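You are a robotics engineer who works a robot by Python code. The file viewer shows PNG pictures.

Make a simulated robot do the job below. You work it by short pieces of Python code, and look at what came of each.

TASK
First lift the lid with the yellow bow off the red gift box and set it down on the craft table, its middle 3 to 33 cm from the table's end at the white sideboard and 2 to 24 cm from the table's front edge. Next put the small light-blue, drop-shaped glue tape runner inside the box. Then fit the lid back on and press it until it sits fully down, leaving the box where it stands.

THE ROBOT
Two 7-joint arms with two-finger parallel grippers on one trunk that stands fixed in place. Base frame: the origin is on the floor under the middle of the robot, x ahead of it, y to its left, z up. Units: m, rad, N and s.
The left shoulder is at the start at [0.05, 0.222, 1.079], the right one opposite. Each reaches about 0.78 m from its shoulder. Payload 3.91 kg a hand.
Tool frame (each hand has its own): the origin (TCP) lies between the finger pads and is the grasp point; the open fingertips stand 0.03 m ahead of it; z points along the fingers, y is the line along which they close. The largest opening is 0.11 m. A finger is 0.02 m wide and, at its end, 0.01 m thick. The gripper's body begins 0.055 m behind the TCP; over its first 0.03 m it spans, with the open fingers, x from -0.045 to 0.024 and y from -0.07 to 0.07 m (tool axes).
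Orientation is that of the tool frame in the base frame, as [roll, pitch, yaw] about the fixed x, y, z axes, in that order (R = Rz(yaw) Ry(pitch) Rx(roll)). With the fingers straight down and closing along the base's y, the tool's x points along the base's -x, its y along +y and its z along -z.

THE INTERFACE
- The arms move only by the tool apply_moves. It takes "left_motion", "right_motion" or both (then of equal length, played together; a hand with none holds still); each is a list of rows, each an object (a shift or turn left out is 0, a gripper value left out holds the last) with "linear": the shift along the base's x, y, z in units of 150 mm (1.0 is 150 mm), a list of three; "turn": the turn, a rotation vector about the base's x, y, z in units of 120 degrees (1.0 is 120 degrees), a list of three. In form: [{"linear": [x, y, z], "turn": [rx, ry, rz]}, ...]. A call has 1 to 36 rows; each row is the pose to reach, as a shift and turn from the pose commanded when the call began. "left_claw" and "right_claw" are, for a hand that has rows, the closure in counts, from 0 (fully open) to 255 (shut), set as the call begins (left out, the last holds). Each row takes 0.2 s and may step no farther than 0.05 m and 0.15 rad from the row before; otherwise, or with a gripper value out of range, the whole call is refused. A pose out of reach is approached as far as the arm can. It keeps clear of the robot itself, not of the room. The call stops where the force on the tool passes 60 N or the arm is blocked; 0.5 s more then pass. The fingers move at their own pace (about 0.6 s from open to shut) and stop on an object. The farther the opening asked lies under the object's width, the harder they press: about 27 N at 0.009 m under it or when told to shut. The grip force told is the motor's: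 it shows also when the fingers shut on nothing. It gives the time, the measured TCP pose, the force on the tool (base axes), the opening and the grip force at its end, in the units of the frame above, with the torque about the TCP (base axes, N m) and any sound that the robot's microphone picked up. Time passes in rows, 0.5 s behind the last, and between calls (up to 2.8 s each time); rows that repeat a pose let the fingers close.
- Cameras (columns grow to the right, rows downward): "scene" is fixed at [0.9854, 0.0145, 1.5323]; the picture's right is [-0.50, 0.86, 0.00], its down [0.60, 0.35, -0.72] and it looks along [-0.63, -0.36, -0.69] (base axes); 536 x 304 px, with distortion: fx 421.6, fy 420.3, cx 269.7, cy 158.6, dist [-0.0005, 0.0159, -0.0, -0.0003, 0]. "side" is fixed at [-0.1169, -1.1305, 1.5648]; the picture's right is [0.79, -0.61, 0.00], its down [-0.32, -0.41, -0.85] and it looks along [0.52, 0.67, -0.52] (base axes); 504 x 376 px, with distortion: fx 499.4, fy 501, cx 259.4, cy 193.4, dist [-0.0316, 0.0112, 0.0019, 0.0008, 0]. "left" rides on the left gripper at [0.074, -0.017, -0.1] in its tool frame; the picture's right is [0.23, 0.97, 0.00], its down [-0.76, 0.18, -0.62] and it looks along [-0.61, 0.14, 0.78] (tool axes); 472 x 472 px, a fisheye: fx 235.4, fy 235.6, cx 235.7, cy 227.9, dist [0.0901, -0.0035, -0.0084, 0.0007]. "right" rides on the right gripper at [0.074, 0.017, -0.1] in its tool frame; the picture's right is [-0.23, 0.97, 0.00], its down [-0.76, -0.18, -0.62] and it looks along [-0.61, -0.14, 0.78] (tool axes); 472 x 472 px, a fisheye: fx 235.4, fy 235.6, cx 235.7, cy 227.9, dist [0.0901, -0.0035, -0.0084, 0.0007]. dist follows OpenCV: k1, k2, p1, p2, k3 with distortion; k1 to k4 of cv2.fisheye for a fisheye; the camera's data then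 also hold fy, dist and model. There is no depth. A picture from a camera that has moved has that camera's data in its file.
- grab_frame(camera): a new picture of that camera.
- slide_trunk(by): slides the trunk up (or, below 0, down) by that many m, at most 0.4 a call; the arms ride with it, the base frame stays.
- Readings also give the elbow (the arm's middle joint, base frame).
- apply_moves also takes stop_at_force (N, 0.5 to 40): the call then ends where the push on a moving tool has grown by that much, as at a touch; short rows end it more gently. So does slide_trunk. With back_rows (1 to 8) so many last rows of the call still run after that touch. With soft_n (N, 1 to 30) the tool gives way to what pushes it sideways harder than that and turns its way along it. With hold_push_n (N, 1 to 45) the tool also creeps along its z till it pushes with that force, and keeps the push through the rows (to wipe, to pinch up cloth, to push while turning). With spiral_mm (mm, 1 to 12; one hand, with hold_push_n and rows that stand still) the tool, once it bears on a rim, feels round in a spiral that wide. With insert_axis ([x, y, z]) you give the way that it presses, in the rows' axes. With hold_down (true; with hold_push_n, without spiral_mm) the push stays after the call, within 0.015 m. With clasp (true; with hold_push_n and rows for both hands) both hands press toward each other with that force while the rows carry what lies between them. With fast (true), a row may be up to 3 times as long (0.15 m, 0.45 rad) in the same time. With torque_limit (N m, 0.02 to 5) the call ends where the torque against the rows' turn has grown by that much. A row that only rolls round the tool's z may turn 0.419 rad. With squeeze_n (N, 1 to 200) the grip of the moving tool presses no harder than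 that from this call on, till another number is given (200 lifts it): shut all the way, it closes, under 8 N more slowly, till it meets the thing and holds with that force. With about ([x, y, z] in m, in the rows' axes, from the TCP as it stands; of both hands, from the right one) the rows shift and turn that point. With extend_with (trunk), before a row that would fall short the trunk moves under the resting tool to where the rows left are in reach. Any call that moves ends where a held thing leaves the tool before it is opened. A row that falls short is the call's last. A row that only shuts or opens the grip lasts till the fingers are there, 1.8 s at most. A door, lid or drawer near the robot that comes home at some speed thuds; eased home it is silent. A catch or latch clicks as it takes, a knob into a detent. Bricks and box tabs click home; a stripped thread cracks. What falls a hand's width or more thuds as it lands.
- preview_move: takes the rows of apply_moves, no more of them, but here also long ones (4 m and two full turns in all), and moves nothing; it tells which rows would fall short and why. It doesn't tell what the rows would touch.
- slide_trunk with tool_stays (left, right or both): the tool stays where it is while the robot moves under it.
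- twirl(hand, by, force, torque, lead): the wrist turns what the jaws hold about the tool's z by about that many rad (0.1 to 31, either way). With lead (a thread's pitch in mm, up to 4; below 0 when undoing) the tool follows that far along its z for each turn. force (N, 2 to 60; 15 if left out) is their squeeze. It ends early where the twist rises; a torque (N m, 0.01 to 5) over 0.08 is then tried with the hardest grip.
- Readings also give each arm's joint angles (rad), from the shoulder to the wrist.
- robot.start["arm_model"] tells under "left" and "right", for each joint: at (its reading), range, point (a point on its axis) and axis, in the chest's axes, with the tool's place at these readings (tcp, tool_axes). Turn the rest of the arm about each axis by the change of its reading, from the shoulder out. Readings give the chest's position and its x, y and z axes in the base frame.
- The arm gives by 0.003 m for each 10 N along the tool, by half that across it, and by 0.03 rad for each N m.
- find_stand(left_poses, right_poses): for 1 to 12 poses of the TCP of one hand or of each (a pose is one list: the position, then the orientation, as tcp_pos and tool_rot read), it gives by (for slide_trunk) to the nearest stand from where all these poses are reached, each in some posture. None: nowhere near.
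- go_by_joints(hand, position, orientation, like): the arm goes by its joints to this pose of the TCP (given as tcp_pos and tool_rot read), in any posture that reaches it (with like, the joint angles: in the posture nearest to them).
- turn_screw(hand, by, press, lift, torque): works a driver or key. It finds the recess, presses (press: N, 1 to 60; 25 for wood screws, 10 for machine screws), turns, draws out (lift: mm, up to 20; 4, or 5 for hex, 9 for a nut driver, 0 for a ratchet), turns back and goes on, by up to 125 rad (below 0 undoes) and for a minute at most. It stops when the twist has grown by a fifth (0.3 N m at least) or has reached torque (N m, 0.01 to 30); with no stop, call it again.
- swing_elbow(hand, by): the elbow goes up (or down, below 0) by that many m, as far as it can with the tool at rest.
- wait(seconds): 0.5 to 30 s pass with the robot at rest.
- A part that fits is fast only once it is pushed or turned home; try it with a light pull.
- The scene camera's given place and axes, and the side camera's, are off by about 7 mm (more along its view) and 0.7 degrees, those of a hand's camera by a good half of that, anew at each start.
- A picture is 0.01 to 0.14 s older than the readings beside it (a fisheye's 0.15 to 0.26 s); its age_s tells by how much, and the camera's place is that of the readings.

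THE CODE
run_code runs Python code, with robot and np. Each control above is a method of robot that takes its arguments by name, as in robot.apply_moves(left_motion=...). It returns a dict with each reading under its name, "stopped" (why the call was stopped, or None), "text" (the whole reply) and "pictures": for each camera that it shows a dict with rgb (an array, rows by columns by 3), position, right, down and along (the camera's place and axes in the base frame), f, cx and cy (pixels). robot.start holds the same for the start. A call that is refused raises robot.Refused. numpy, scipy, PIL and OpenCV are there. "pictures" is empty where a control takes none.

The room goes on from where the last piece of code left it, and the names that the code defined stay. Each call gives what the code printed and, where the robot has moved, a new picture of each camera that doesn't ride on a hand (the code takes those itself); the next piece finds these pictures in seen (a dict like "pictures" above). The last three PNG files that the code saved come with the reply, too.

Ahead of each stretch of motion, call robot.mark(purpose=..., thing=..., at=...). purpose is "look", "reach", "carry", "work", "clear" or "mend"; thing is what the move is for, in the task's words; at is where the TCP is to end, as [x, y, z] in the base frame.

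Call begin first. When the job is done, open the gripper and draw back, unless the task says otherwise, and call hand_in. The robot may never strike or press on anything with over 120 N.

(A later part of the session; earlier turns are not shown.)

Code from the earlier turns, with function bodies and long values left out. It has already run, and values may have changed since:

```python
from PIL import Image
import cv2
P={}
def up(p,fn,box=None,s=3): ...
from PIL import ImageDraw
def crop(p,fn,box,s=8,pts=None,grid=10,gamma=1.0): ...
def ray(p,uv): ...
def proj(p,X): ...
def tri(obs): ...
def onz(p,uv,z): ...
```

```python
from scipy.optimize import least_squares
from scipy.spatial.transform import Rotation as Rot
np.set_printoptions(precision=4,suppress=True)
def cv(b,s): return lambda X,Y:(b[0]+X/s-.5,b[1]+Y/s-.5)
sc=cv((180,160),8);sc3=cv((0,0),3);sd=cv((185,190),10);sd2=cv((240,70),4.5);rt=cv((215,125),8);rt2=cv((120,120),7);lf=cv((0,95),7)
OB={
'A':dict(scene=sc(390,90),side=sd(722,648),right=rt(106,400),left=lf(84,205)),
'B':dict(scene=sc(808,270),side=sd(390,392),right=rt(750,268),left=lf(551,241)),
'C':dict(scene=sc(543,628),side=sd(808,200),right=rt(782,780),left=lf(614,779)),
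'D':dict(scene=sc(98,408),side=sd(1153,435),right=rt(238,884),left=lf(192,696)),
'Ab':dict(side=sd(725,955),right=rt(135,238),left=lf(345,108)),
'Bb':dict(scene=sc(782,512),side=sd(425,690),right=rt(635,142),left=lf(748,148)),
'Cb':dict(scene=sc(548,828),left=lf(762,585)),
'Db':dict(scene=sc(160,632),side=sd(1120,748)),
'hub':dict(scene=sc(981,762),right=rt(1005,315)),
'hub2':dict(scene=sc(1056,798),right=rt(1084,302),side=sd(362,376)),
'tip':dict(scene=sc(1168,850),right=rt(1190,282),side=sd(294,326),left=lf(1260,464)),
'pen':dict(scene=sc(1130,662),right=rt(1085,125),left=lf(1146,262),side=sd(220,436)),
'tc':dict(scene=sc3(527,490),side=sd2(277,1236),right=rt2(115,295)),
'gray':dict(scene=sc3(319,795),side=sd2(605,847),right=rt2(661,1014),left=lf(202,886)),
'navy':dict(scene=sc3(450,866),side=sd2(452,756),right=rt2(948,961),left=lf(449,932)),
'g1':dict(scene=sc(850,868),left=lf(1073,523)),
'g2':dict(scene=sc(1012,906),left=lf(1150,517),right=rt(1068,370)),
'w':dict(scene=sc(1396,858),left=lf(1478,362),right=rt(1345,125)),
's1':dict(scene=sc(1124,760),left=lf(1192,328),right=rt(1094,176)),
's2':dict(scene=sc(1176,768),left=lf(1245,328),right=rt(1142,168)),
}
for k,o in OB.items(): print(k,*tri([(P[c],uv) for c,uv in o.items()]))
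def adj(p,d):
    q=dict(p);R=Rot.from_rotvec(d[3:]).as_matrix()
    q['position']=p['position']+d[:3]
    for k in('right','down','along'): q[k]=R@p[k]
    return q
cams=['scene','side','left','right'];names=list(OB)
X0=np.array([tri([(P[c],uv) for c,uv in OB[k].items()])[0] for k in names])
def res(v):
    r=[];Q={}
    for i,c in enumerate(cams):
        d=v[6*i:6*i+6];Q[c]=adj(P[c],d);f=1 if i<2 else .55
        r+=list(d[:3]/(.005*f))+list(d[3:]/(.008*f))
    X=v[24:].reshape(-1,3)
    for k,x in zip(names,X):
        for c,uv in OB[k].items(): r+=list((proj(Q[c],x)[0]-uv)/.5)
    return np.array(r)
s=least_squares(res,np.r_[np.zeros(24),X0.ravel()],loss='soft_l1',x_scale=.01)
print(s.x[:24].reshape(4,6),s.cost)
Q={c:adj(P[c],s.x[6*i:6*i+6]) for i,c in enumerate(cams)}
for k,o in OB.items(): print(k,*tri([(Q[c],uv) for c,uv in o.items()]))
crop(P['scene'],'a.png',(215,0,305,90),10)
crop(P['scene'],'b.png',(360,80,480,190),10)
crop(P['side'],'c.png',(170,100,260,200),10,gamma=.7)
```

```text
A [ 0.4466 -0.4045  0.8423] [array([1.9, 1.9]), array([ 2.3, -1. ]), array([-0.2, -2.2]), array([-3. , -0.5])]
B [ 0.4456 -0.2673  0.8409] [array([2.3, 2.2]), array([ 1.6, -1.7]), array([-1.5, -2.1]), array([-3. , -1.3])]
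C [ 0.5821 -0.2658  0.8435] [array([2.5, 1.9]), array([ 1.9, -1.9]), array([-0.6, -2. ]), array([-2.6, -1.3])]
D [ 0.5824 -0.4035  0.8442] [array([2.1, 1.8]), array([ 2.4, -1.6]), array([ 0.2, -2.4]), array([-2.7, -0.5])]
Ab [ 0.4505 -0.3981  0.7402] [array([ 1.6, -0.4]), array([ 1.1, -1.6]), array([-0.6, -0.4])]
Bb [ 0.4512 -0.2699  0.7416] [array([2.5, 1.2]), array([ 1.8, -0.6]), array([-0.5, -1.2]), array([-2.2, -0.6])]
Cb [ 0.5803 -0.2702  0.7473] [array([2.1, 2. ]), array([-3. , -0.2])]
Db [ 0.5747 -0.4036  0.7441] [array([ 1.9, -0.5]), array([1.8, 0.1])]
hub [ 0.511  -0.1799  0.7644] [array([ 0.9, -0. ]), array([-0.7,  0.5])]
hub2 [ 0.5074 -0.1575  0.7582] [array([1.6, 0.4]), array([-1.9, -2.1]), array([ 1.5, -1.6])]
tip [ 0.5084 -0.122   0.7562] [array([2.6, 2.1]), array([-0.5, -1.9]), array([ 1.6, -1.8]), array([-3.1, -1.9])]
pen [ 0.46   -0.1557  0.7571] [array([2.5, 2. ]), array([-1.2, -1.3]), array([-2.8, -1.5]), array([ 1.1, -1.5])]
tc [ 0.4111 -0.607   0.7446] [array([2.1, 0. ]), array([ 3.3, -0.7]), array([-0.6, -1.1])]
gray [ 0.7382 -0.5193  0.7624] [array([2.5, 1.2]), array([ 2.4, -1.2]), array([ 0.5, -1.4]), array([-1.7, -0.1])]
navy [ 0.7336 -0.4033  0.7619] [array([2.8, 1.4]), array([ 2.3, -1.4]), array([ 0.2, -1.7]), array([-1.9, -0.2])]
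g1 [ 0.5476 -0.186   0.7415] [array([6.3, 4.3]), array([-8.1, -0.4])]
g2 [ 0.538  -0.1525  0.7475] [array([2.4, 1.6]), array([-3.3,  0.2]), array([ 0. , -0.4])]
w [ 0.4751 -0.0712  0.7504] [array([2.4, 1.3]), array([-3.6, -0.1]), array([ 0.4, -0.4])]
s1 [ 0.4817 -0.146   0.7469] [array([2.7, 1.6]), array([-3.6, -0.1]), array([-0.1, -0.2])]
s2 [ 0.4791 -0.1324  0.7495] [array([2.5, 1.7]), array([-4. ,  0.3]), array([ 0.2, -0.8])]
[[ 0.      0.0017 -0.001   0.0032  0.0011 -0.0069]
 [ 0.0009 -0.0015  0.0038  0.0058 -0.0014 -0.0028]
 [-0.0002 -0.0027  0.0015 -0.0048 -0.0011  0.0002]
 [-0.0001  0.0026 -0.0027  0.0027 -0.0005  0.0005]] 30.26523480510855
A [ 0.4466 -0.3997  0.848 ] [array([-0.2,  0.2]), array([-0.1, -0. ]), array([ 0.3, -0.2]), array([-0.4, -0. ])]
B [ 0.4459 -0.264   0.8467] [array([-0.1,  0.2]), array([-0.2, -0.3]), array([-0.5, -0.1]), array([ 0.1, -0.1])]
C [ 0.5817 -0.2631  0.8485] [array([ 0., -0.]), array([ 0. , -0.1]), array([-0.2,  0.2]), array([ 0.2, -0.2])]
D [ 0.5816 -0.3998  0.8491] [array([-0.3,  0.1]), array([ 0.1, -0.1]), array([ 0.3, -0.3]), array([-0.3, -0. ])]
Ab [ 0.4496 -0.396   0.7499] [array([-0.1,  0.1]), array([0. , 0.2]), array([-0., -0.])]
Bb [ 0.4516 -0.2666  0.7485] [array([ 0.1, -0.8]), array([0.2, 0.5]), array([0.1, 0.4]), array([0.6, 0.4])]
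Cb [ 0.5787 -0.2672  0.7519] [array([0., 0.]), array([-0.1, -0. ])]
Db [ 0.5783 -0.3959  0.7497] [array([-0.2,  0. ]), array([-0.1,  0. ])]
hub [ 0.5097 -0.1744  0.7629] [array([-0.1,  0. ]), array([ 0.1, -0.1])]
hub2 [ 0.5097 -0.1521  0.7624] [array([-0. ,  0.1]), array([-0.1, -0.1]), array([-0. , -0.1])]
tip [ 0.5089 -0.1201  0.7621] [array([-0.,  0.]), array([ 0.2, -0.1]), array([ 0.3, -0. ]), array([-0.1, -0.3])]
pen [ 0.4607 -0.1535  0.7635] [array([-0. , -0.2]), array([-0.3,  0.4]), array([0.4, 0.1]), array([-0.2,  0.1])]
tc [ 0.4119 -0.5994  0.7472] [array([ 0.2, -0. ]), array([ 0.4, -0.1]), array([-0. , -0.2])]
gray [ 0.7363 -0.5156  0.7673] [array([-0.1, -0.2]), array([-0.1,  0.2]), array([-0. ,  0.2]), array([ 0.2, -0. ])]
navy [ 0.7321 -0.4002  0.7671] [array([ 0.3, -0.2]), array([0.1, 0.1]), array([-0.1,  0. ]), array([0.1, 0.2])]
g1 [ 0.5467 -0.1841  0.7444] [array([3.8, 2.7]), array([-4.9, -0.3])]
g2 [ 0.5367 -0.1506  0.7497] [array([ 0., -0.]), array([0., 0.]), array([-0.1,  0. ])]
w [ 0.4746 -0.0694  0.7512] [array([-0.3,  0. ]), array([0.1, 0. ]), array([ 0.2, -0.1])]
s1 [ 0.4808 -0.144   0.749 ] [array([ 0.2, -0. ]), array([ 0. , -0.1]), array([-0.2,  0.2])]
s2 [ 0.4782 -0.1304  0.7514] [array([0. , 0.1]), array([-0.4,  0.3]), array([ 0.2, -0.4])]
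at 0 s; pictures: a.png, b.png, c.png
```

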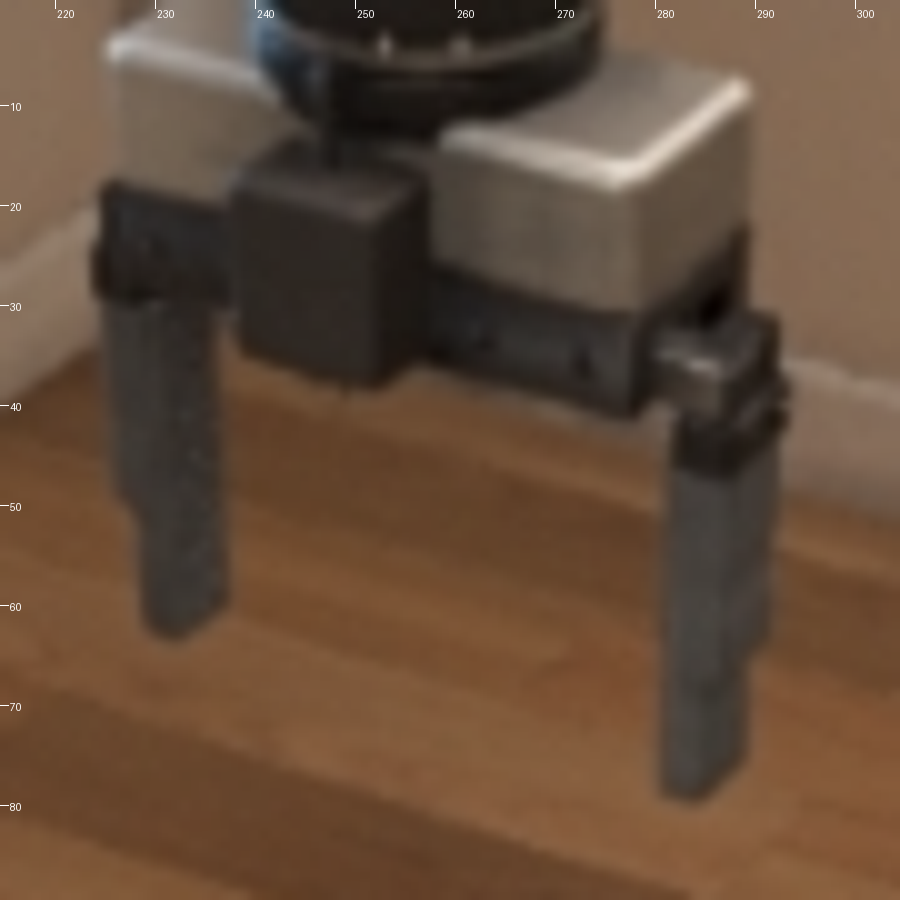

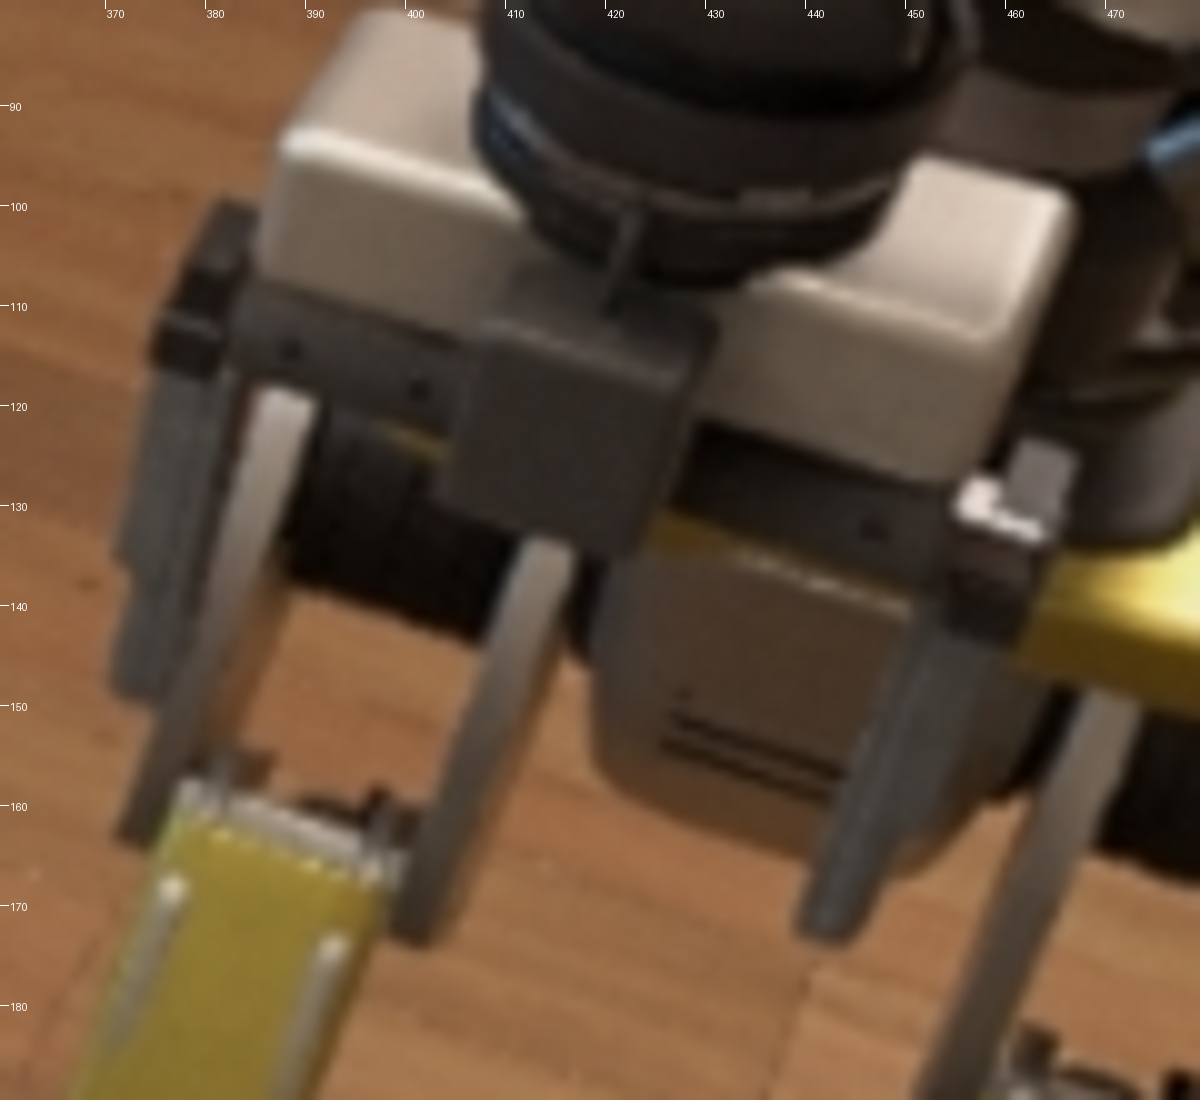

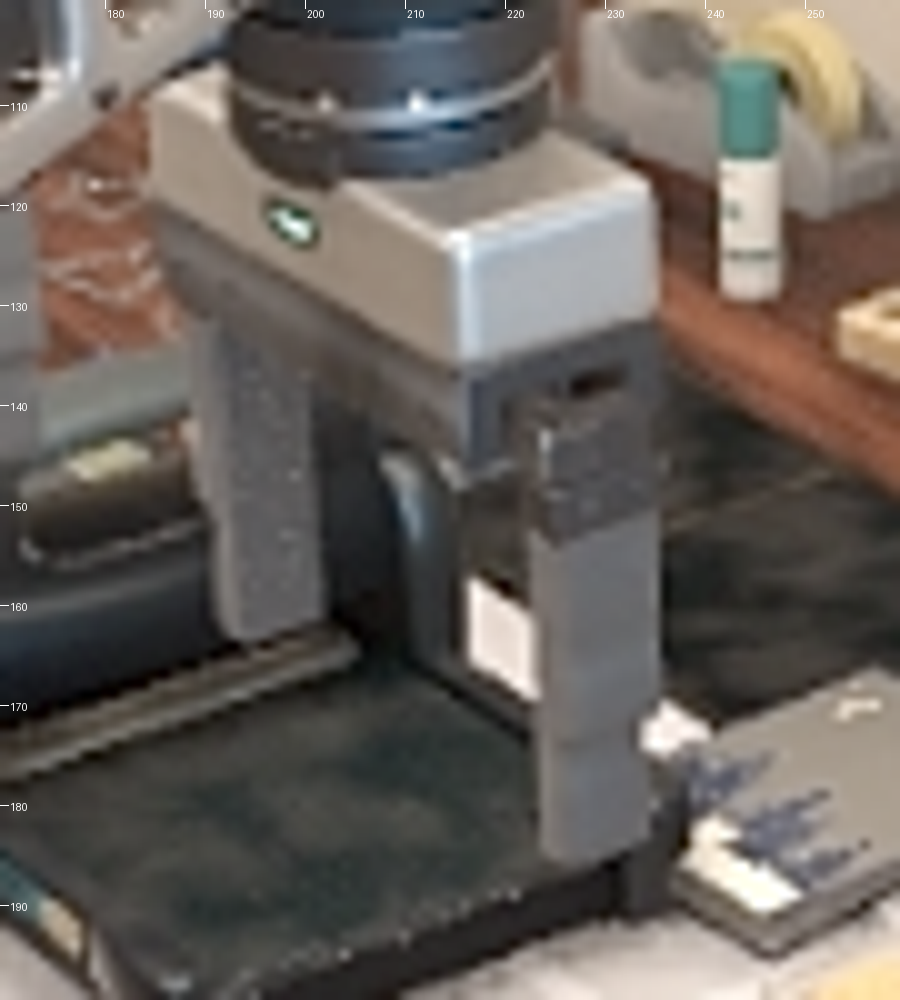

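```python
def Rm(e): return Rot.from_euler('xyz',e).as_matrix()
def tips(r,h):
    w=r[h+'_grip_width']/2
    L=np.array([[x,sg*(w+t),.03] for x in(-.01,.01) for sg in(-1,1) for t in(0,.01)])
    return L@Rm(r[h+'_tool_rot']).T+r[h+'_tcp_pos']
S=robot.start
def hcat(ims,fn):
    W=sum(i.width for i in ims);H=max(i.height for i in ims);o=Image.new('RGB',(W,H));x=0
    for i in ims:o.paste(i,(x,0));x+=i.width
    o.save(fn)
hcat([crop(P['scene'],None,(215,30,305,90),9,proj(Q['scene'],tips(S,'right'))),crop(P['scene'],None,(360,130,460,190),9,proj(Q['scene'],tips(S,'left')))],'a.png')
crop(P['side'],'b.png',(130,90,260,200),9,proj(Q['side'],np.r_[tips(S,'right'),tips(S,'left')]),gamma=.7)
crop(P['right'],'c.png',(120,150,380,270),6,proj(Q['right'],tips(S,'right')),gamma=.7)
def T(**o): return tri([(Q[c],uv) for c,uv in o.items()])
print('knot top',T(scene=sc(455,280),side=sd(762,335),right=rt(482,635),left=lf(272,528)))
print('loop -y near end',T(side=sd(876,455),right=rt(274,662),left=lf(156,498),scene=sc(328,226)))
print('loop -y far end',T(side=sd(926,422),right=rt(296,728),left=lf(176,565),scene=sc(290,272)))
print('loop +y near end',T(side=sd(620,302),right=rt(675,540),left=lf(455,485),scene=sc(634,330)))
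print('loop +y far end',T(right=rt(689,610),left=lf(470,552),scene=sc(600,378)))
print('lamp top',T(scene=sc3(317,345),side=sd2(476,82)))
print('lamp rim centre',T(scene=sc3(347,470),side=sd2(484,305)))
```

```text
knot top (array([ 0.5112, -0.3325,  0.8703]), [array([ 0.4, -0.6]), array([-0.1,  0.7]), array([-0. ,  1.5]), array([ 0.7, -0.2])])
loop -y near end (array([ 0.5105, -0.3771,  0.8631]), [array([-0.3, -0.5]), array([0.4, 0.3]), array([-0.1, -1.3]), array([-0.9,  0.4])])
loop -y far end (array([ 0.5286, -0.3756,  0.8636]), [array([ 0.1, -0.3]), array([0.4, 0.1]), array([-0.2, -1.1]), array([-0.5,  0.2])])
loop +y near end (array([ 0.4995, -0.287 ,  0.8619]), [array([-0.7,  0.3]), array([0.2, 0.3]), array([-0.7,  0.3]), array([-0.3,  0.4])])
loop +y far end (array([ 0.5165, -0.2856,  0.8617]), [array([-0.2, -0.5]), array([-0.5,  0.6]), array([0.3, 0.2])])
lamp top (array([ 0.7102, -0.3905,  1.1897]), [array([-0.5, -0. ]), array([-0.2,  0.1])])
lamp rim centre (array([ 0.6932, -0.4249,  1.084 ]), [array([-0.2, -0. ]), array([-0.1,  0. ])])
at 0 s; pictures: a.png, b.png, c.png
```

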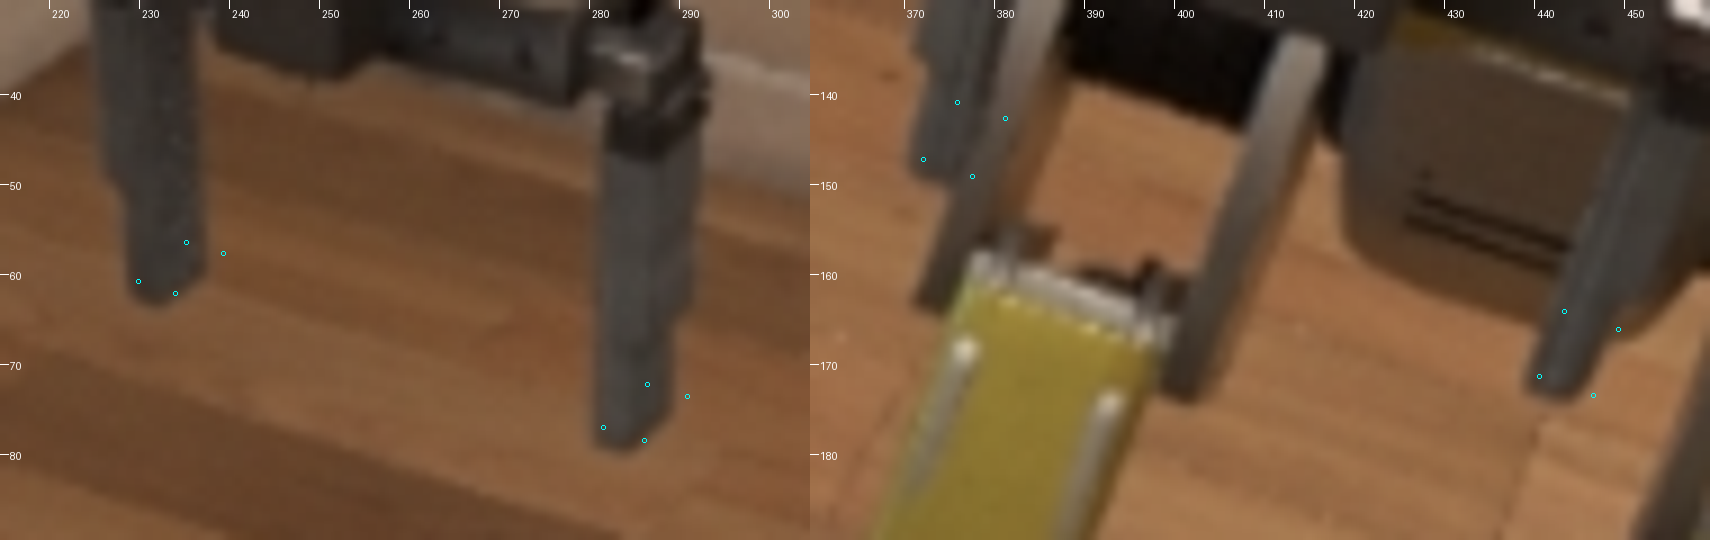

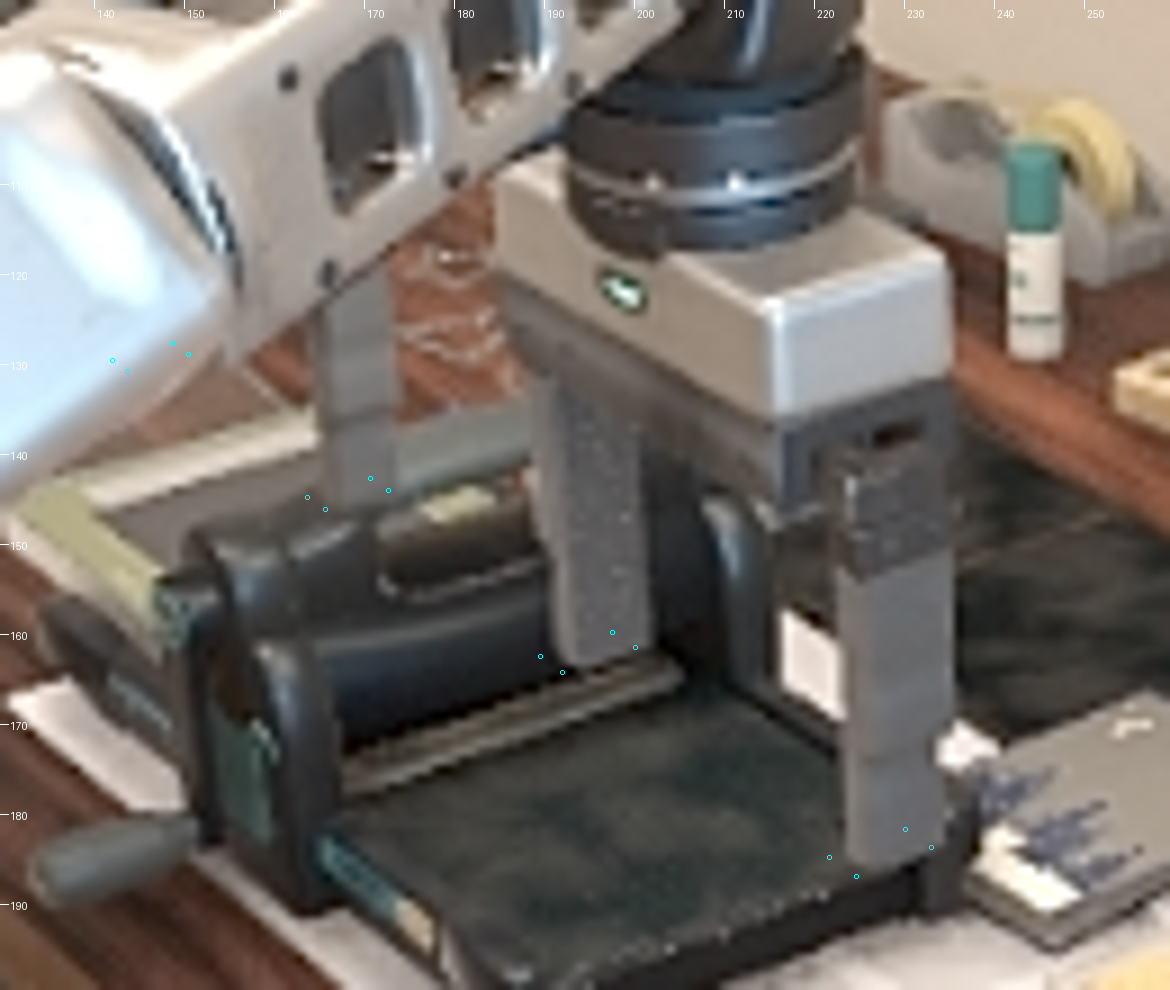

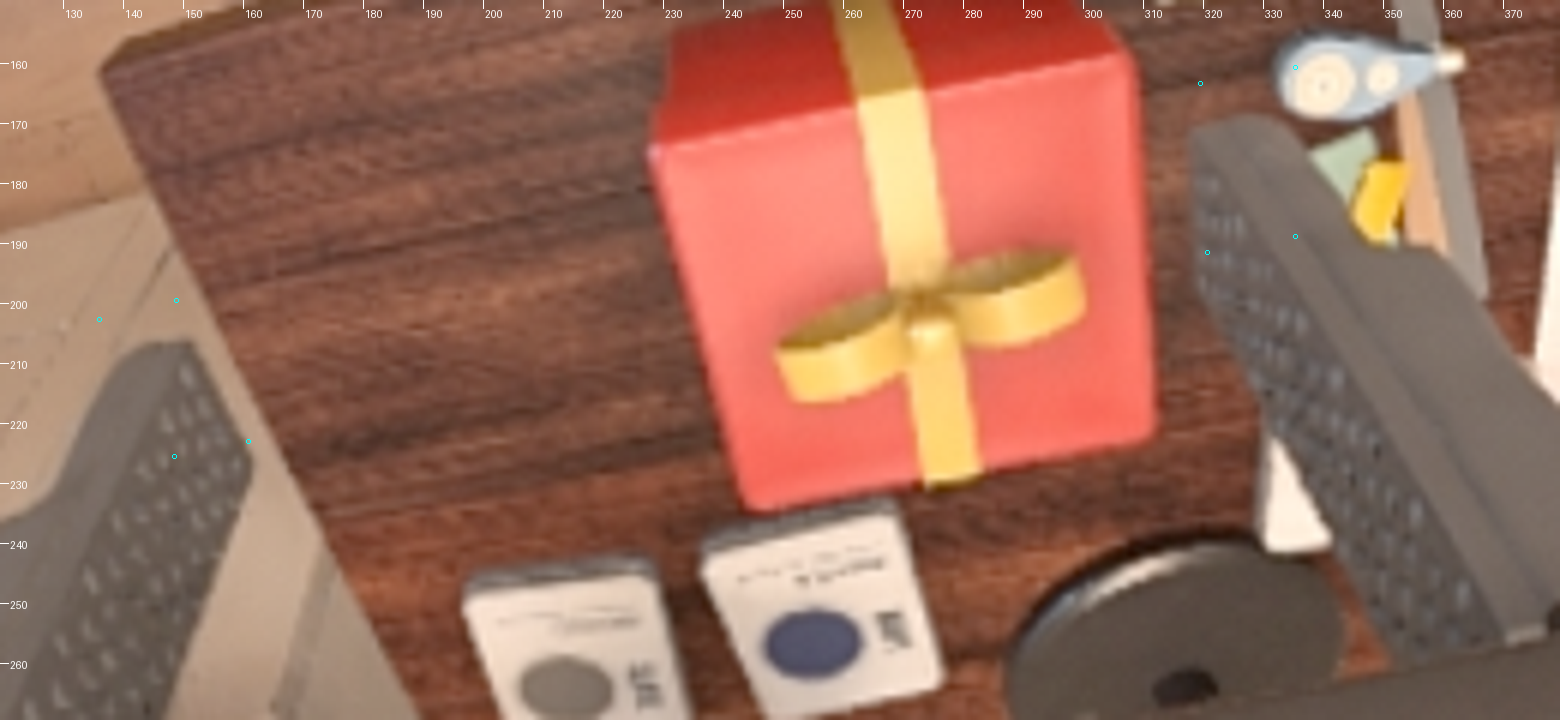

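```python
OB.pop('g1');names=list(OB)
tr=tips(S,'right');tl=tips(S,'left')
def fc(t): 
    t=t.reshape(2,2,2,3); return t[:,0].reshape(-1,3).mean(0),t[:,1].reshape(-1,3).mean(0)
r0,r1=fc(tr);l0,l1=fc(tl)
FIX=[('scene',r0,proj(Q['scene'],r0)[0]+(-1.6,1.8),.6),('scene',r1,proj(Q['scene'],r1)[0]+(-1.6,1.9),.6),
('scene',l0,proj(Q['scene'],l0)[0]+(-1.8,1.3),.8),('scene',l1,proj(Q['scene'],l1)[0]+(-1.7,1.4),.7),
('side',r0,proj(Q['side'],r0)[0]+(1.4,-.5),.6),('side',r1,proj(Q['side'],r1)[0]+(1.4,-.1),.6),('side',l0,proj(Q['side'],l0)[0]+(1.5,0),1),
('right',r0,proj(Q['right'],r0)[0]+(1,5),2.5),('right',r1,proj(Q['right'],r1)[0]+(-1.5,5.5),2.5)]
X0=np.array([tri([(Q[c],uv) for c,uv in OB[k].items()])[0] for k in names])
def res(v):
    r=[];Q={}
    for i,c in enumerate(cams):
        d=v[6*i:6*i+6];Q[c]=adj(P[c],d);f=1 if i<2 else .55
        r+=list(d[:3]/(.005*f))+list(d[3:]/(.008*f))
    X=v[24:].reshape(-1,3)
    for k,x in zip(names,X):
        for c,uv in OB[k].items(): r+=list((proj(Q[c],x)[0]-uv)/.4)
    for c,x,uv,sg in FIX: r+=list((proj(Q[c],x)[0]-uv)/sg)
    D=dict(zip(names,X))
    for grp in (['A','B','C','D'],['Ab','Bb','Cb','Db','tc','g2','s1','s2']):
        z=np.array([D[k][2] for k in grp]); r+=list((z-z.mean())/.0007)
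    return np.array(r)
s2=least_squares(res,np.r_[s.x[:24],X0.ravel()],loss='soft_l1',x_scale=.01)
print(s2.x[:24].reshape(4,6),s2.cost)
DQ={c:s2.x[6*i:6*i+6] for i,c in enumerate(cams)}
Q={c:adj(P[c],DQ[c]) for c in cams}
PT=dict(zip(names,s2.x[24:].reshape(-1,3)))
for k in names: print(k,PT[k])
print('centre',np.mean([PT[k] for k in 'ABCD'],0))
for c,x,uv,sg in FIX: print(c,proj(Q[c],x)[0]-uv)
th=np.linspace(0,2*np.pi,40)
ax=np.array([0.6932,-0.4249,1.084])-[0.7102,-0.3905,1.1897];ax/=np.linalg.norm(ax)
u=np.cross(ax,[1,0,0]);u/=np.linalg.norm(u);v=np.cross(ax,u)
ring=np.array([0.692,-0.423,1.084])+.072*(np.outer(np.cos(th),u)+np.outer(np.sin(th),v))
print(ring.min(0),ring.max(0))
hcat([crop(P['scene'],None,(50,90,180,210),6,proj(Q['scene'],ring)),crop(P['side'],None,(300,70,400,170),7,proj(Q['side'],ring))],'a.png')
print(robot.find_stand(right_poses=[[.513,-.33,.88,np.pi,0,1.7],[.513,-.33,.95,np.pi,0,1.7],[.513,-.5,.81,np.pi,0,1.7],[.51,-.165,.782,np.pi,0,1.57],[.513,-.33,.79,np.pi,0,1.57]]))
```

```text
[[-0.0002  0.0031 -0.0019  0.0016  0.0057 -0.0086]
 [ 0.0001 -0.0012  0.0041  0.0071  0.0014 -0.002 ]
 [-0.0039 -0.0018  0.0028 -0.0048  0.0013 -0.    ]
 [-0.004   0.0037 -0.0016  0.002   0.0011  0.0001]] 22.806575112767213
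A [ 0.4421 -0.3991  0.8489]
B [ 0.4413 -0.2629  0.8485]
C [ 0.5773 -0.2624  0.849 ]
D [ 0.5771 -0.3991  0.8494]
Ab [ 0.4449 -0.3952  0.7506]
Bb [ 0.4462 -0.2662  0.7504]
Cb [ 0.574  -0.267   0.7509]
Db [ 0.5733 -0.3953  0.7505]
hub [ 0.5051 -0.1737  0.7636]
hub2 [ 0.5051 -0.1514  0.7633]
tip [ 0.5045 -0.1192  0.7628]
pen [ 0.456  -0.1527  0.7644]
tc [ 0.4068 -0.5985  0.7499]
gray [ 0.7315 -0.5148  0.7678]
navy [ 0.7276 -0.3996  0.7674]
g2 [ 0.5321 -0.1499  0.7503]
w [ 0.47   -0.0685  0.7518]
s1 [ 0.4761 -0.1432  0.7502]
s2 [ 0.4735 -0.1295  0.7508]
centre [ 0.5095 -0.3309  0.849 ]
scene [ 0.1408 -0.1986]
scene [ 0.0817 -0.3604]
scene [0.2401 0.0902]
scene [ 0.0867 -0.0866]
side [0.1487 0.3132]
side [ 0.0897 -0.0103]
side [-0.0906 -0.0542]
right [ 0.7493 -0.8946]
right [-0.3972 -0.2366]
[ 0.6209 -0.4915  1.0594] [ 0.7631 -0.3545  1.1085]
{'stopped': None, 'text': 'by: 0.0', 'by': 0.0, 'pictures': {}}
at 0 s; pictures: scene, side, a.png
```

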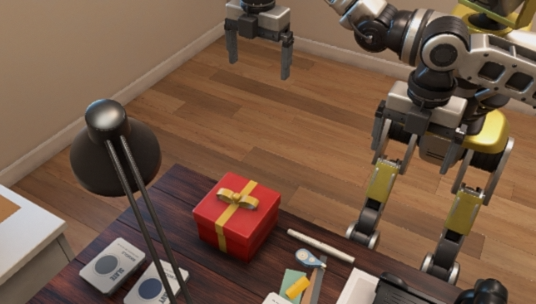

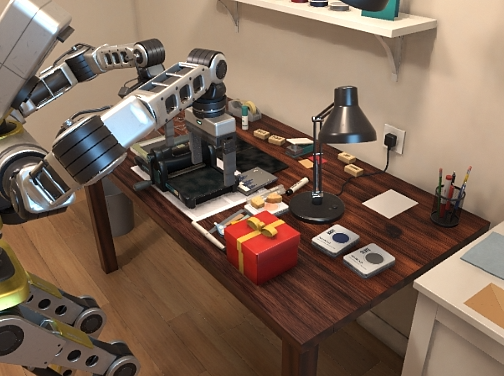

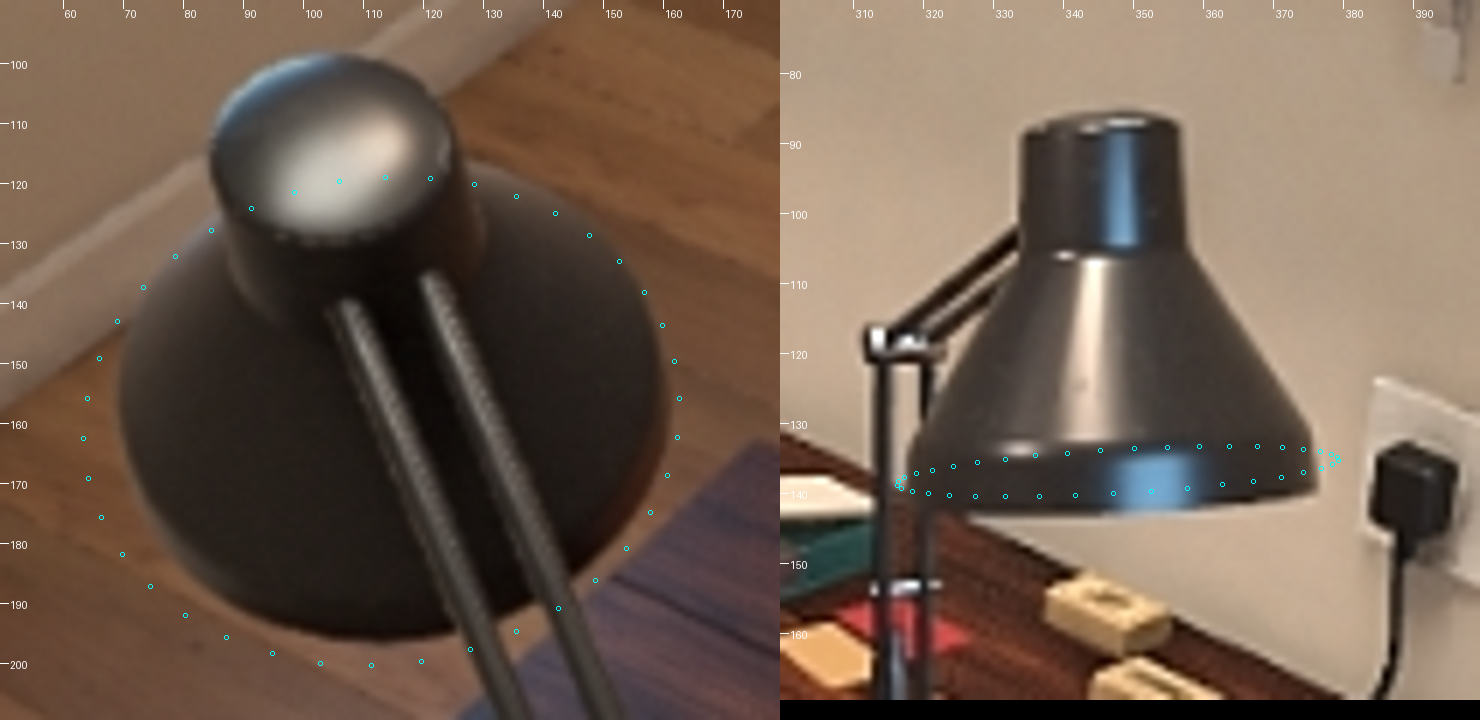

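```python
from scipy.special import comb
cmd={'p':np.array(S['right_tcp_pos'],float),'R':Rm(S['right_tool_rot'])}
def Rd(yawdeg): return Rm([np.pi,0,np.radians(yawdeg)])
def mkrows(ctrl,R=None,n=10,ease=True,hold=0,rot_end=1.0):
    C=np.array([cmd['p']]+[np.array(c,float) for c in ctrl]);m=len(C)-1
    tt=np.linspace(0,1,400)
    B=sum(comb(m,i)*np.outer(tt**i*(1-tt)**(m-i),C[i]) for i in range(m+1))
    return polyrows(B,R,n,ease,hold,rot_end)
def polyrows(B,R=None,n=10,ease=True,hold=0,rot_end=1.0,rot_start=0.0):
    L=np.r_[0,np.cumsum(np.linalg.norm(np.diff(B,axis=0),axis=1))]
    rv=np.zeros(3) if R is None else Rot.from_matrix(R@cmd['R'].T).as_rotvec()
    rows=[]
    for k in range(1,n+1):
        f=k/n
        if ease: f=.35*f+.65*(.5-.5*np.cos(np.pi*f))
        p=np.array([np.interp(f*L[-1],L,B[:,j]) for j in range(3)]) if L[-1]>1e-9 else B[-1]
        g=np.clip((f-rot_start)/(rot_end-rot_start),0,1)
        rows.append({'linear':((p-cmd['p'])/.15).tolist(),'turn':(rv*g/np.radians(120)).tolist()})
    return rows+[rows[-1]]*hold
def show(r):
    print('stopped',r['stopped'],'t',r.get('t'))
    for k in ('right_tcp_pos','right_tool_rot','right_wrist_force','right_wrist_torque','right_grip_width','right_gripper_force'): print(' ',k,r.get(k))
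def go(rows,claw=None,**kw):
    global last
    if claw is not None: kw['right_claw']=int(claw)
    r=robot.apply_moves(right_motion=rows,**kw);last=r
    if r['stopped']:
        cmd['p']=np.array(r['right_tcp_pos'],float);cmd['R']=Rm(r['right_tool_rot'])
    else:
        cmd['p']=cmd['p']+np.array(rows[-1]['linear'])*.15
        cmd['R']=Rot.from_rotvec(np.array(rows[-1]['turn'])*np.radians(120)).as_matrix()@cmd['R']
    print('\n'.join(l for l in r['text'].split('\n') if not l.startswith(('left_','chest axes'))));print('cmd',cmd['p'])
    return r
def cl(w): return int(round(255*(1-w/.11)))
rows=mkrows([[.49,-.335,1.06],[.5095,-.331,.925]],Rd(97.3),n=15)
pv=robot.preview_move(right_motion=rows);print(pv['text'])
```

```text
every row is in reach
at 0 s; pictures: scene, side
```

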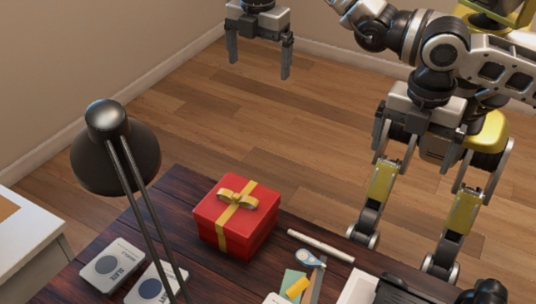

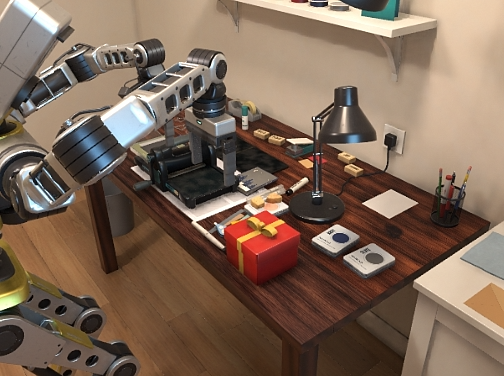

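```python
robot.mark(purpose='reach',thing='lid with the yellow bow',at=[.5095,-.331,.882])
r=go(rows,claw=cl(.05))
def snap(c='right'):
    r=robot.grab_frame(camera=c);return r['pictures'][c]
H1=snap();R1=r;SC1=snap('scene');SD1=snap('side')
up(H1,'a.png',s=2.5)
print({k:v for k,v in H1.items() if k!='rgb'})
hcat([crop(SC1,None,(185,130,295,270),7,proj(Q['scene'],tips(r,'right'))),crop(SD1,None,(210,150,310,290),7,proj(Q['side'],tips(r,'right')))],'b.png')
```

```text
t: 3.5
right_tcp_pos: [0.5107, -0.3317, 0.9257]
right_tool_rot: [3.141, 0.0, 1.699]
right_wrist_force: [-0.6, -0.3, 0.4]
right_wrist_torque: [0.01, 0.02, 0.0]
right_grip_width: 0.0506
right_gripper_force: 0.0
right_joint angles: [-0.908, 2.461, 0.553, 1.393, -0.932, 1.185, -1.381]
right_elbow: [0.2477, -0.4057, 1.2118]
right joints allow a turn about the tool's z of: [4.363, -1.745]
trunk travel left (down, up): [-0.321, 0.162]
chest position: [0.0008, 0.0003, 1.0794]
cmd [ 0.5095 -0.331   0.925 ]
{'position': array([ 0.5181, -0.2586,  1.0254]), 'right': array([ 0.9948, -0.1017,  0.0003]), 'down': array([-0.0797, -0.7783,  0.6229]), 'along': array([-0.0631, -0.6197, -0.7823]), 'f': 235.4, 'cx': 235.7, 'cy': 227.9, 'fy': 235.6, 'dist': array([ 0.0901, -0.0035, -0.0084,  0.0007]), 'model': 'fisheye', 'age_s': 0.234}
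at 4 s; pictures: scene, side, a.png, b.png
```

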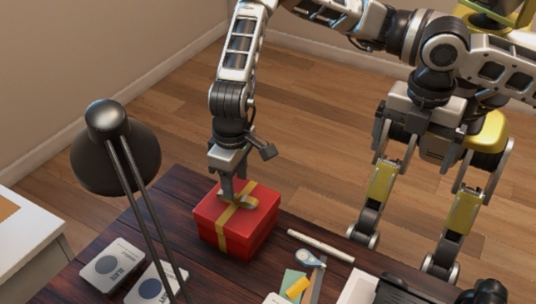

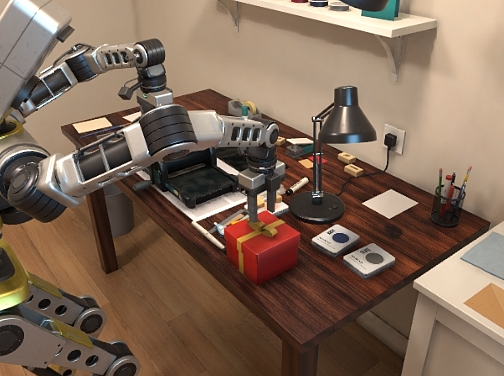

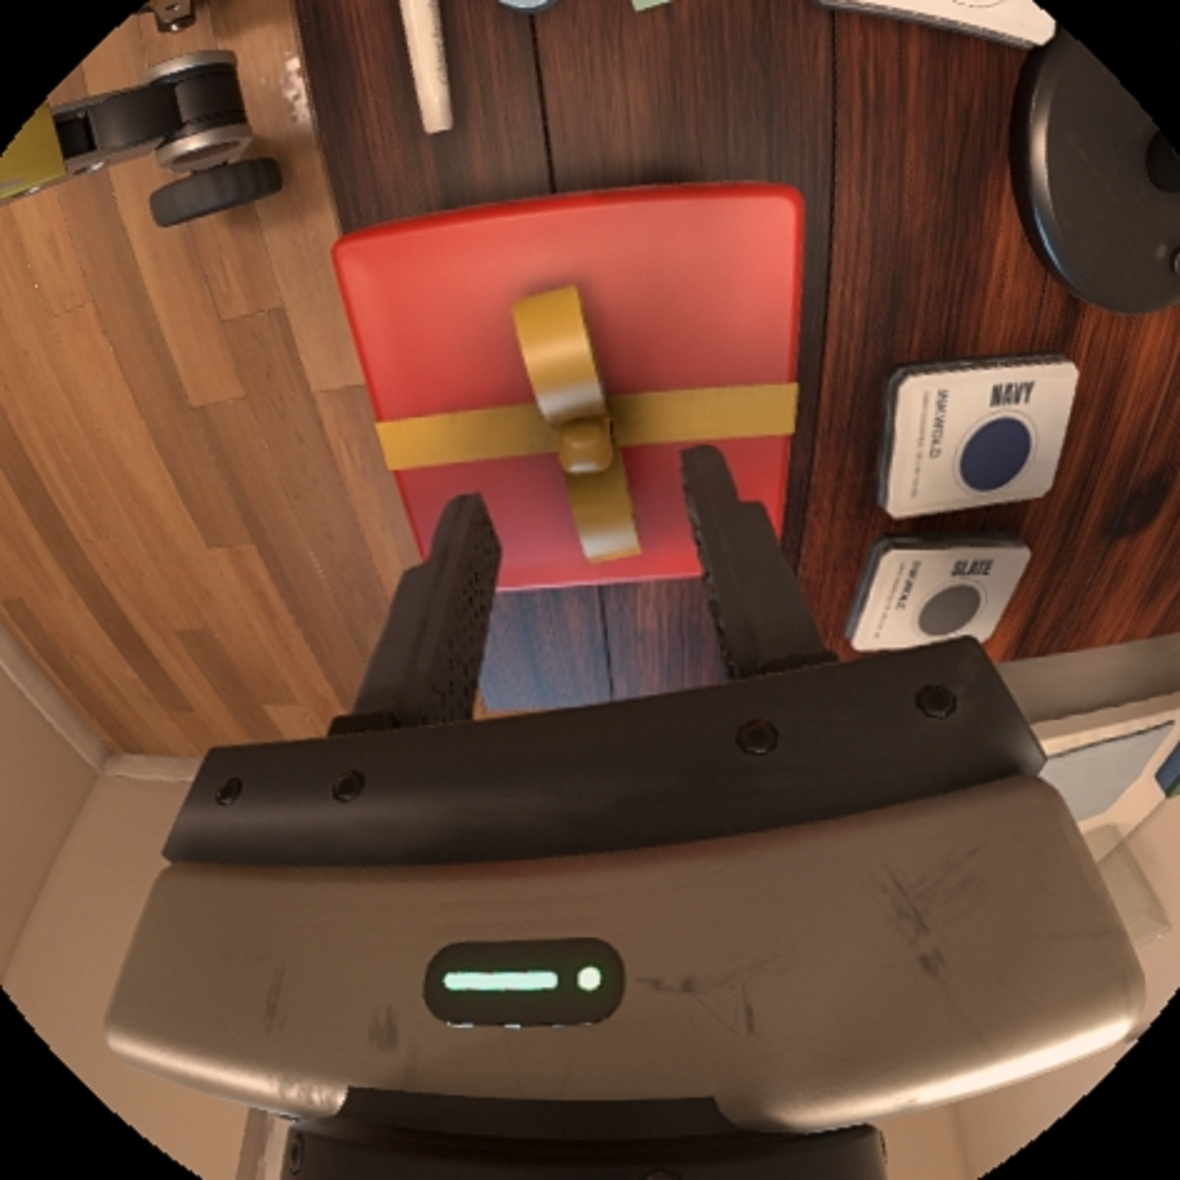

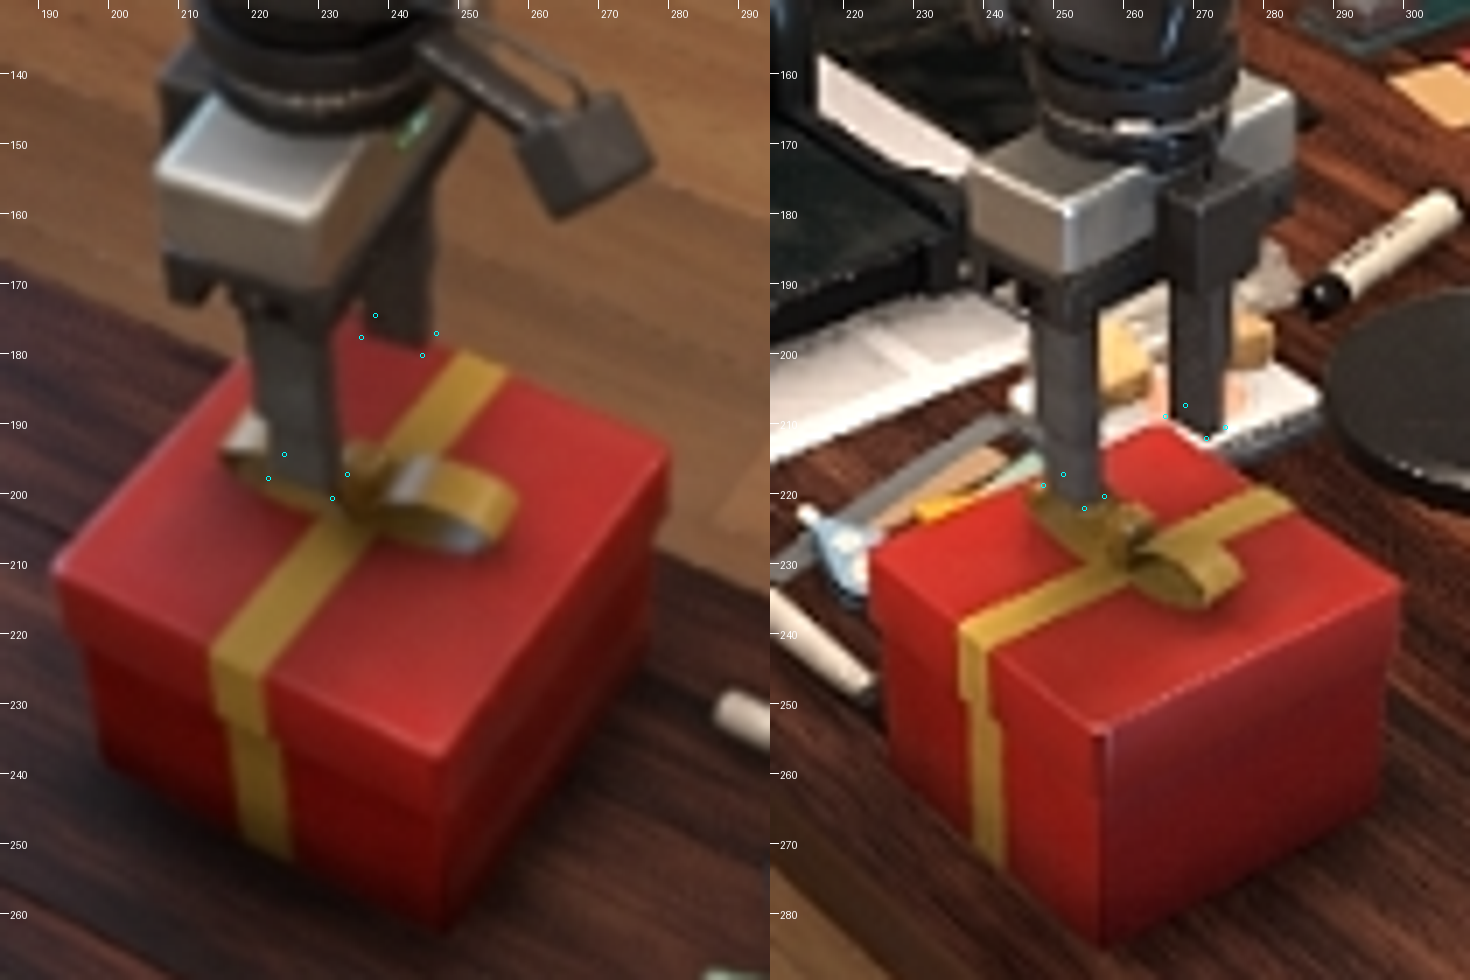

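```python
def axes(p): return np.array([p['right'],p['down'],p['along']]).T
A0=axes(P['right']);dH=np.r_[A0.T@DQ['right'][:3],A0.T@DQ['right'][3:]]
def hq(p):
    A=axes(p);return adj(p,np.r_[A@dH[:3],A@dH[3:]])
q=hq(H1)
c0=np.array([.5095,-.3309,.849])
crop(H1,'a.png',(120,60,340,260),6,proj(q,np.r_[[PT[k] for k in 'ABCD'],[c0,c0+[0,0,.022]],tips(R1,'right')]),gamma=.75)
crop(H1,'b.png',(190,105,280,235),10,gamma=.7)
f=cv((0,0),2.5)
for nm,uv,z in [('rib',f(377,424),.849),('rib',f(390,471),.849),('rib',f(797,382),.849),('rib',f(794,434),.849),('loop',f(513,303),.862),('loop',f(576,286),.862),('loop',f(588,562),.866),('loop',f(640,554),.866)]: print(nm,onz(q,uv,z))
```

```text
rib [ 0.4438 -0.3235  0.849 ]
rib [ 0.4432 -0.3413  0.849 ]
rib [ 0.5803 -0.323   0.849 ]
rib [ 0.5807 -0.3414  0.849 ]
loop [ 0.4971 -0.2884  0.862 ]
loop [ 0.5145 -0.2858  0.862 ]
loop [ 0.5084 -0.3748  0.866 ]
loop [ 0.5261 -0.3733  0.866 ]
at 4 s; pictures: a.png, b.png
```

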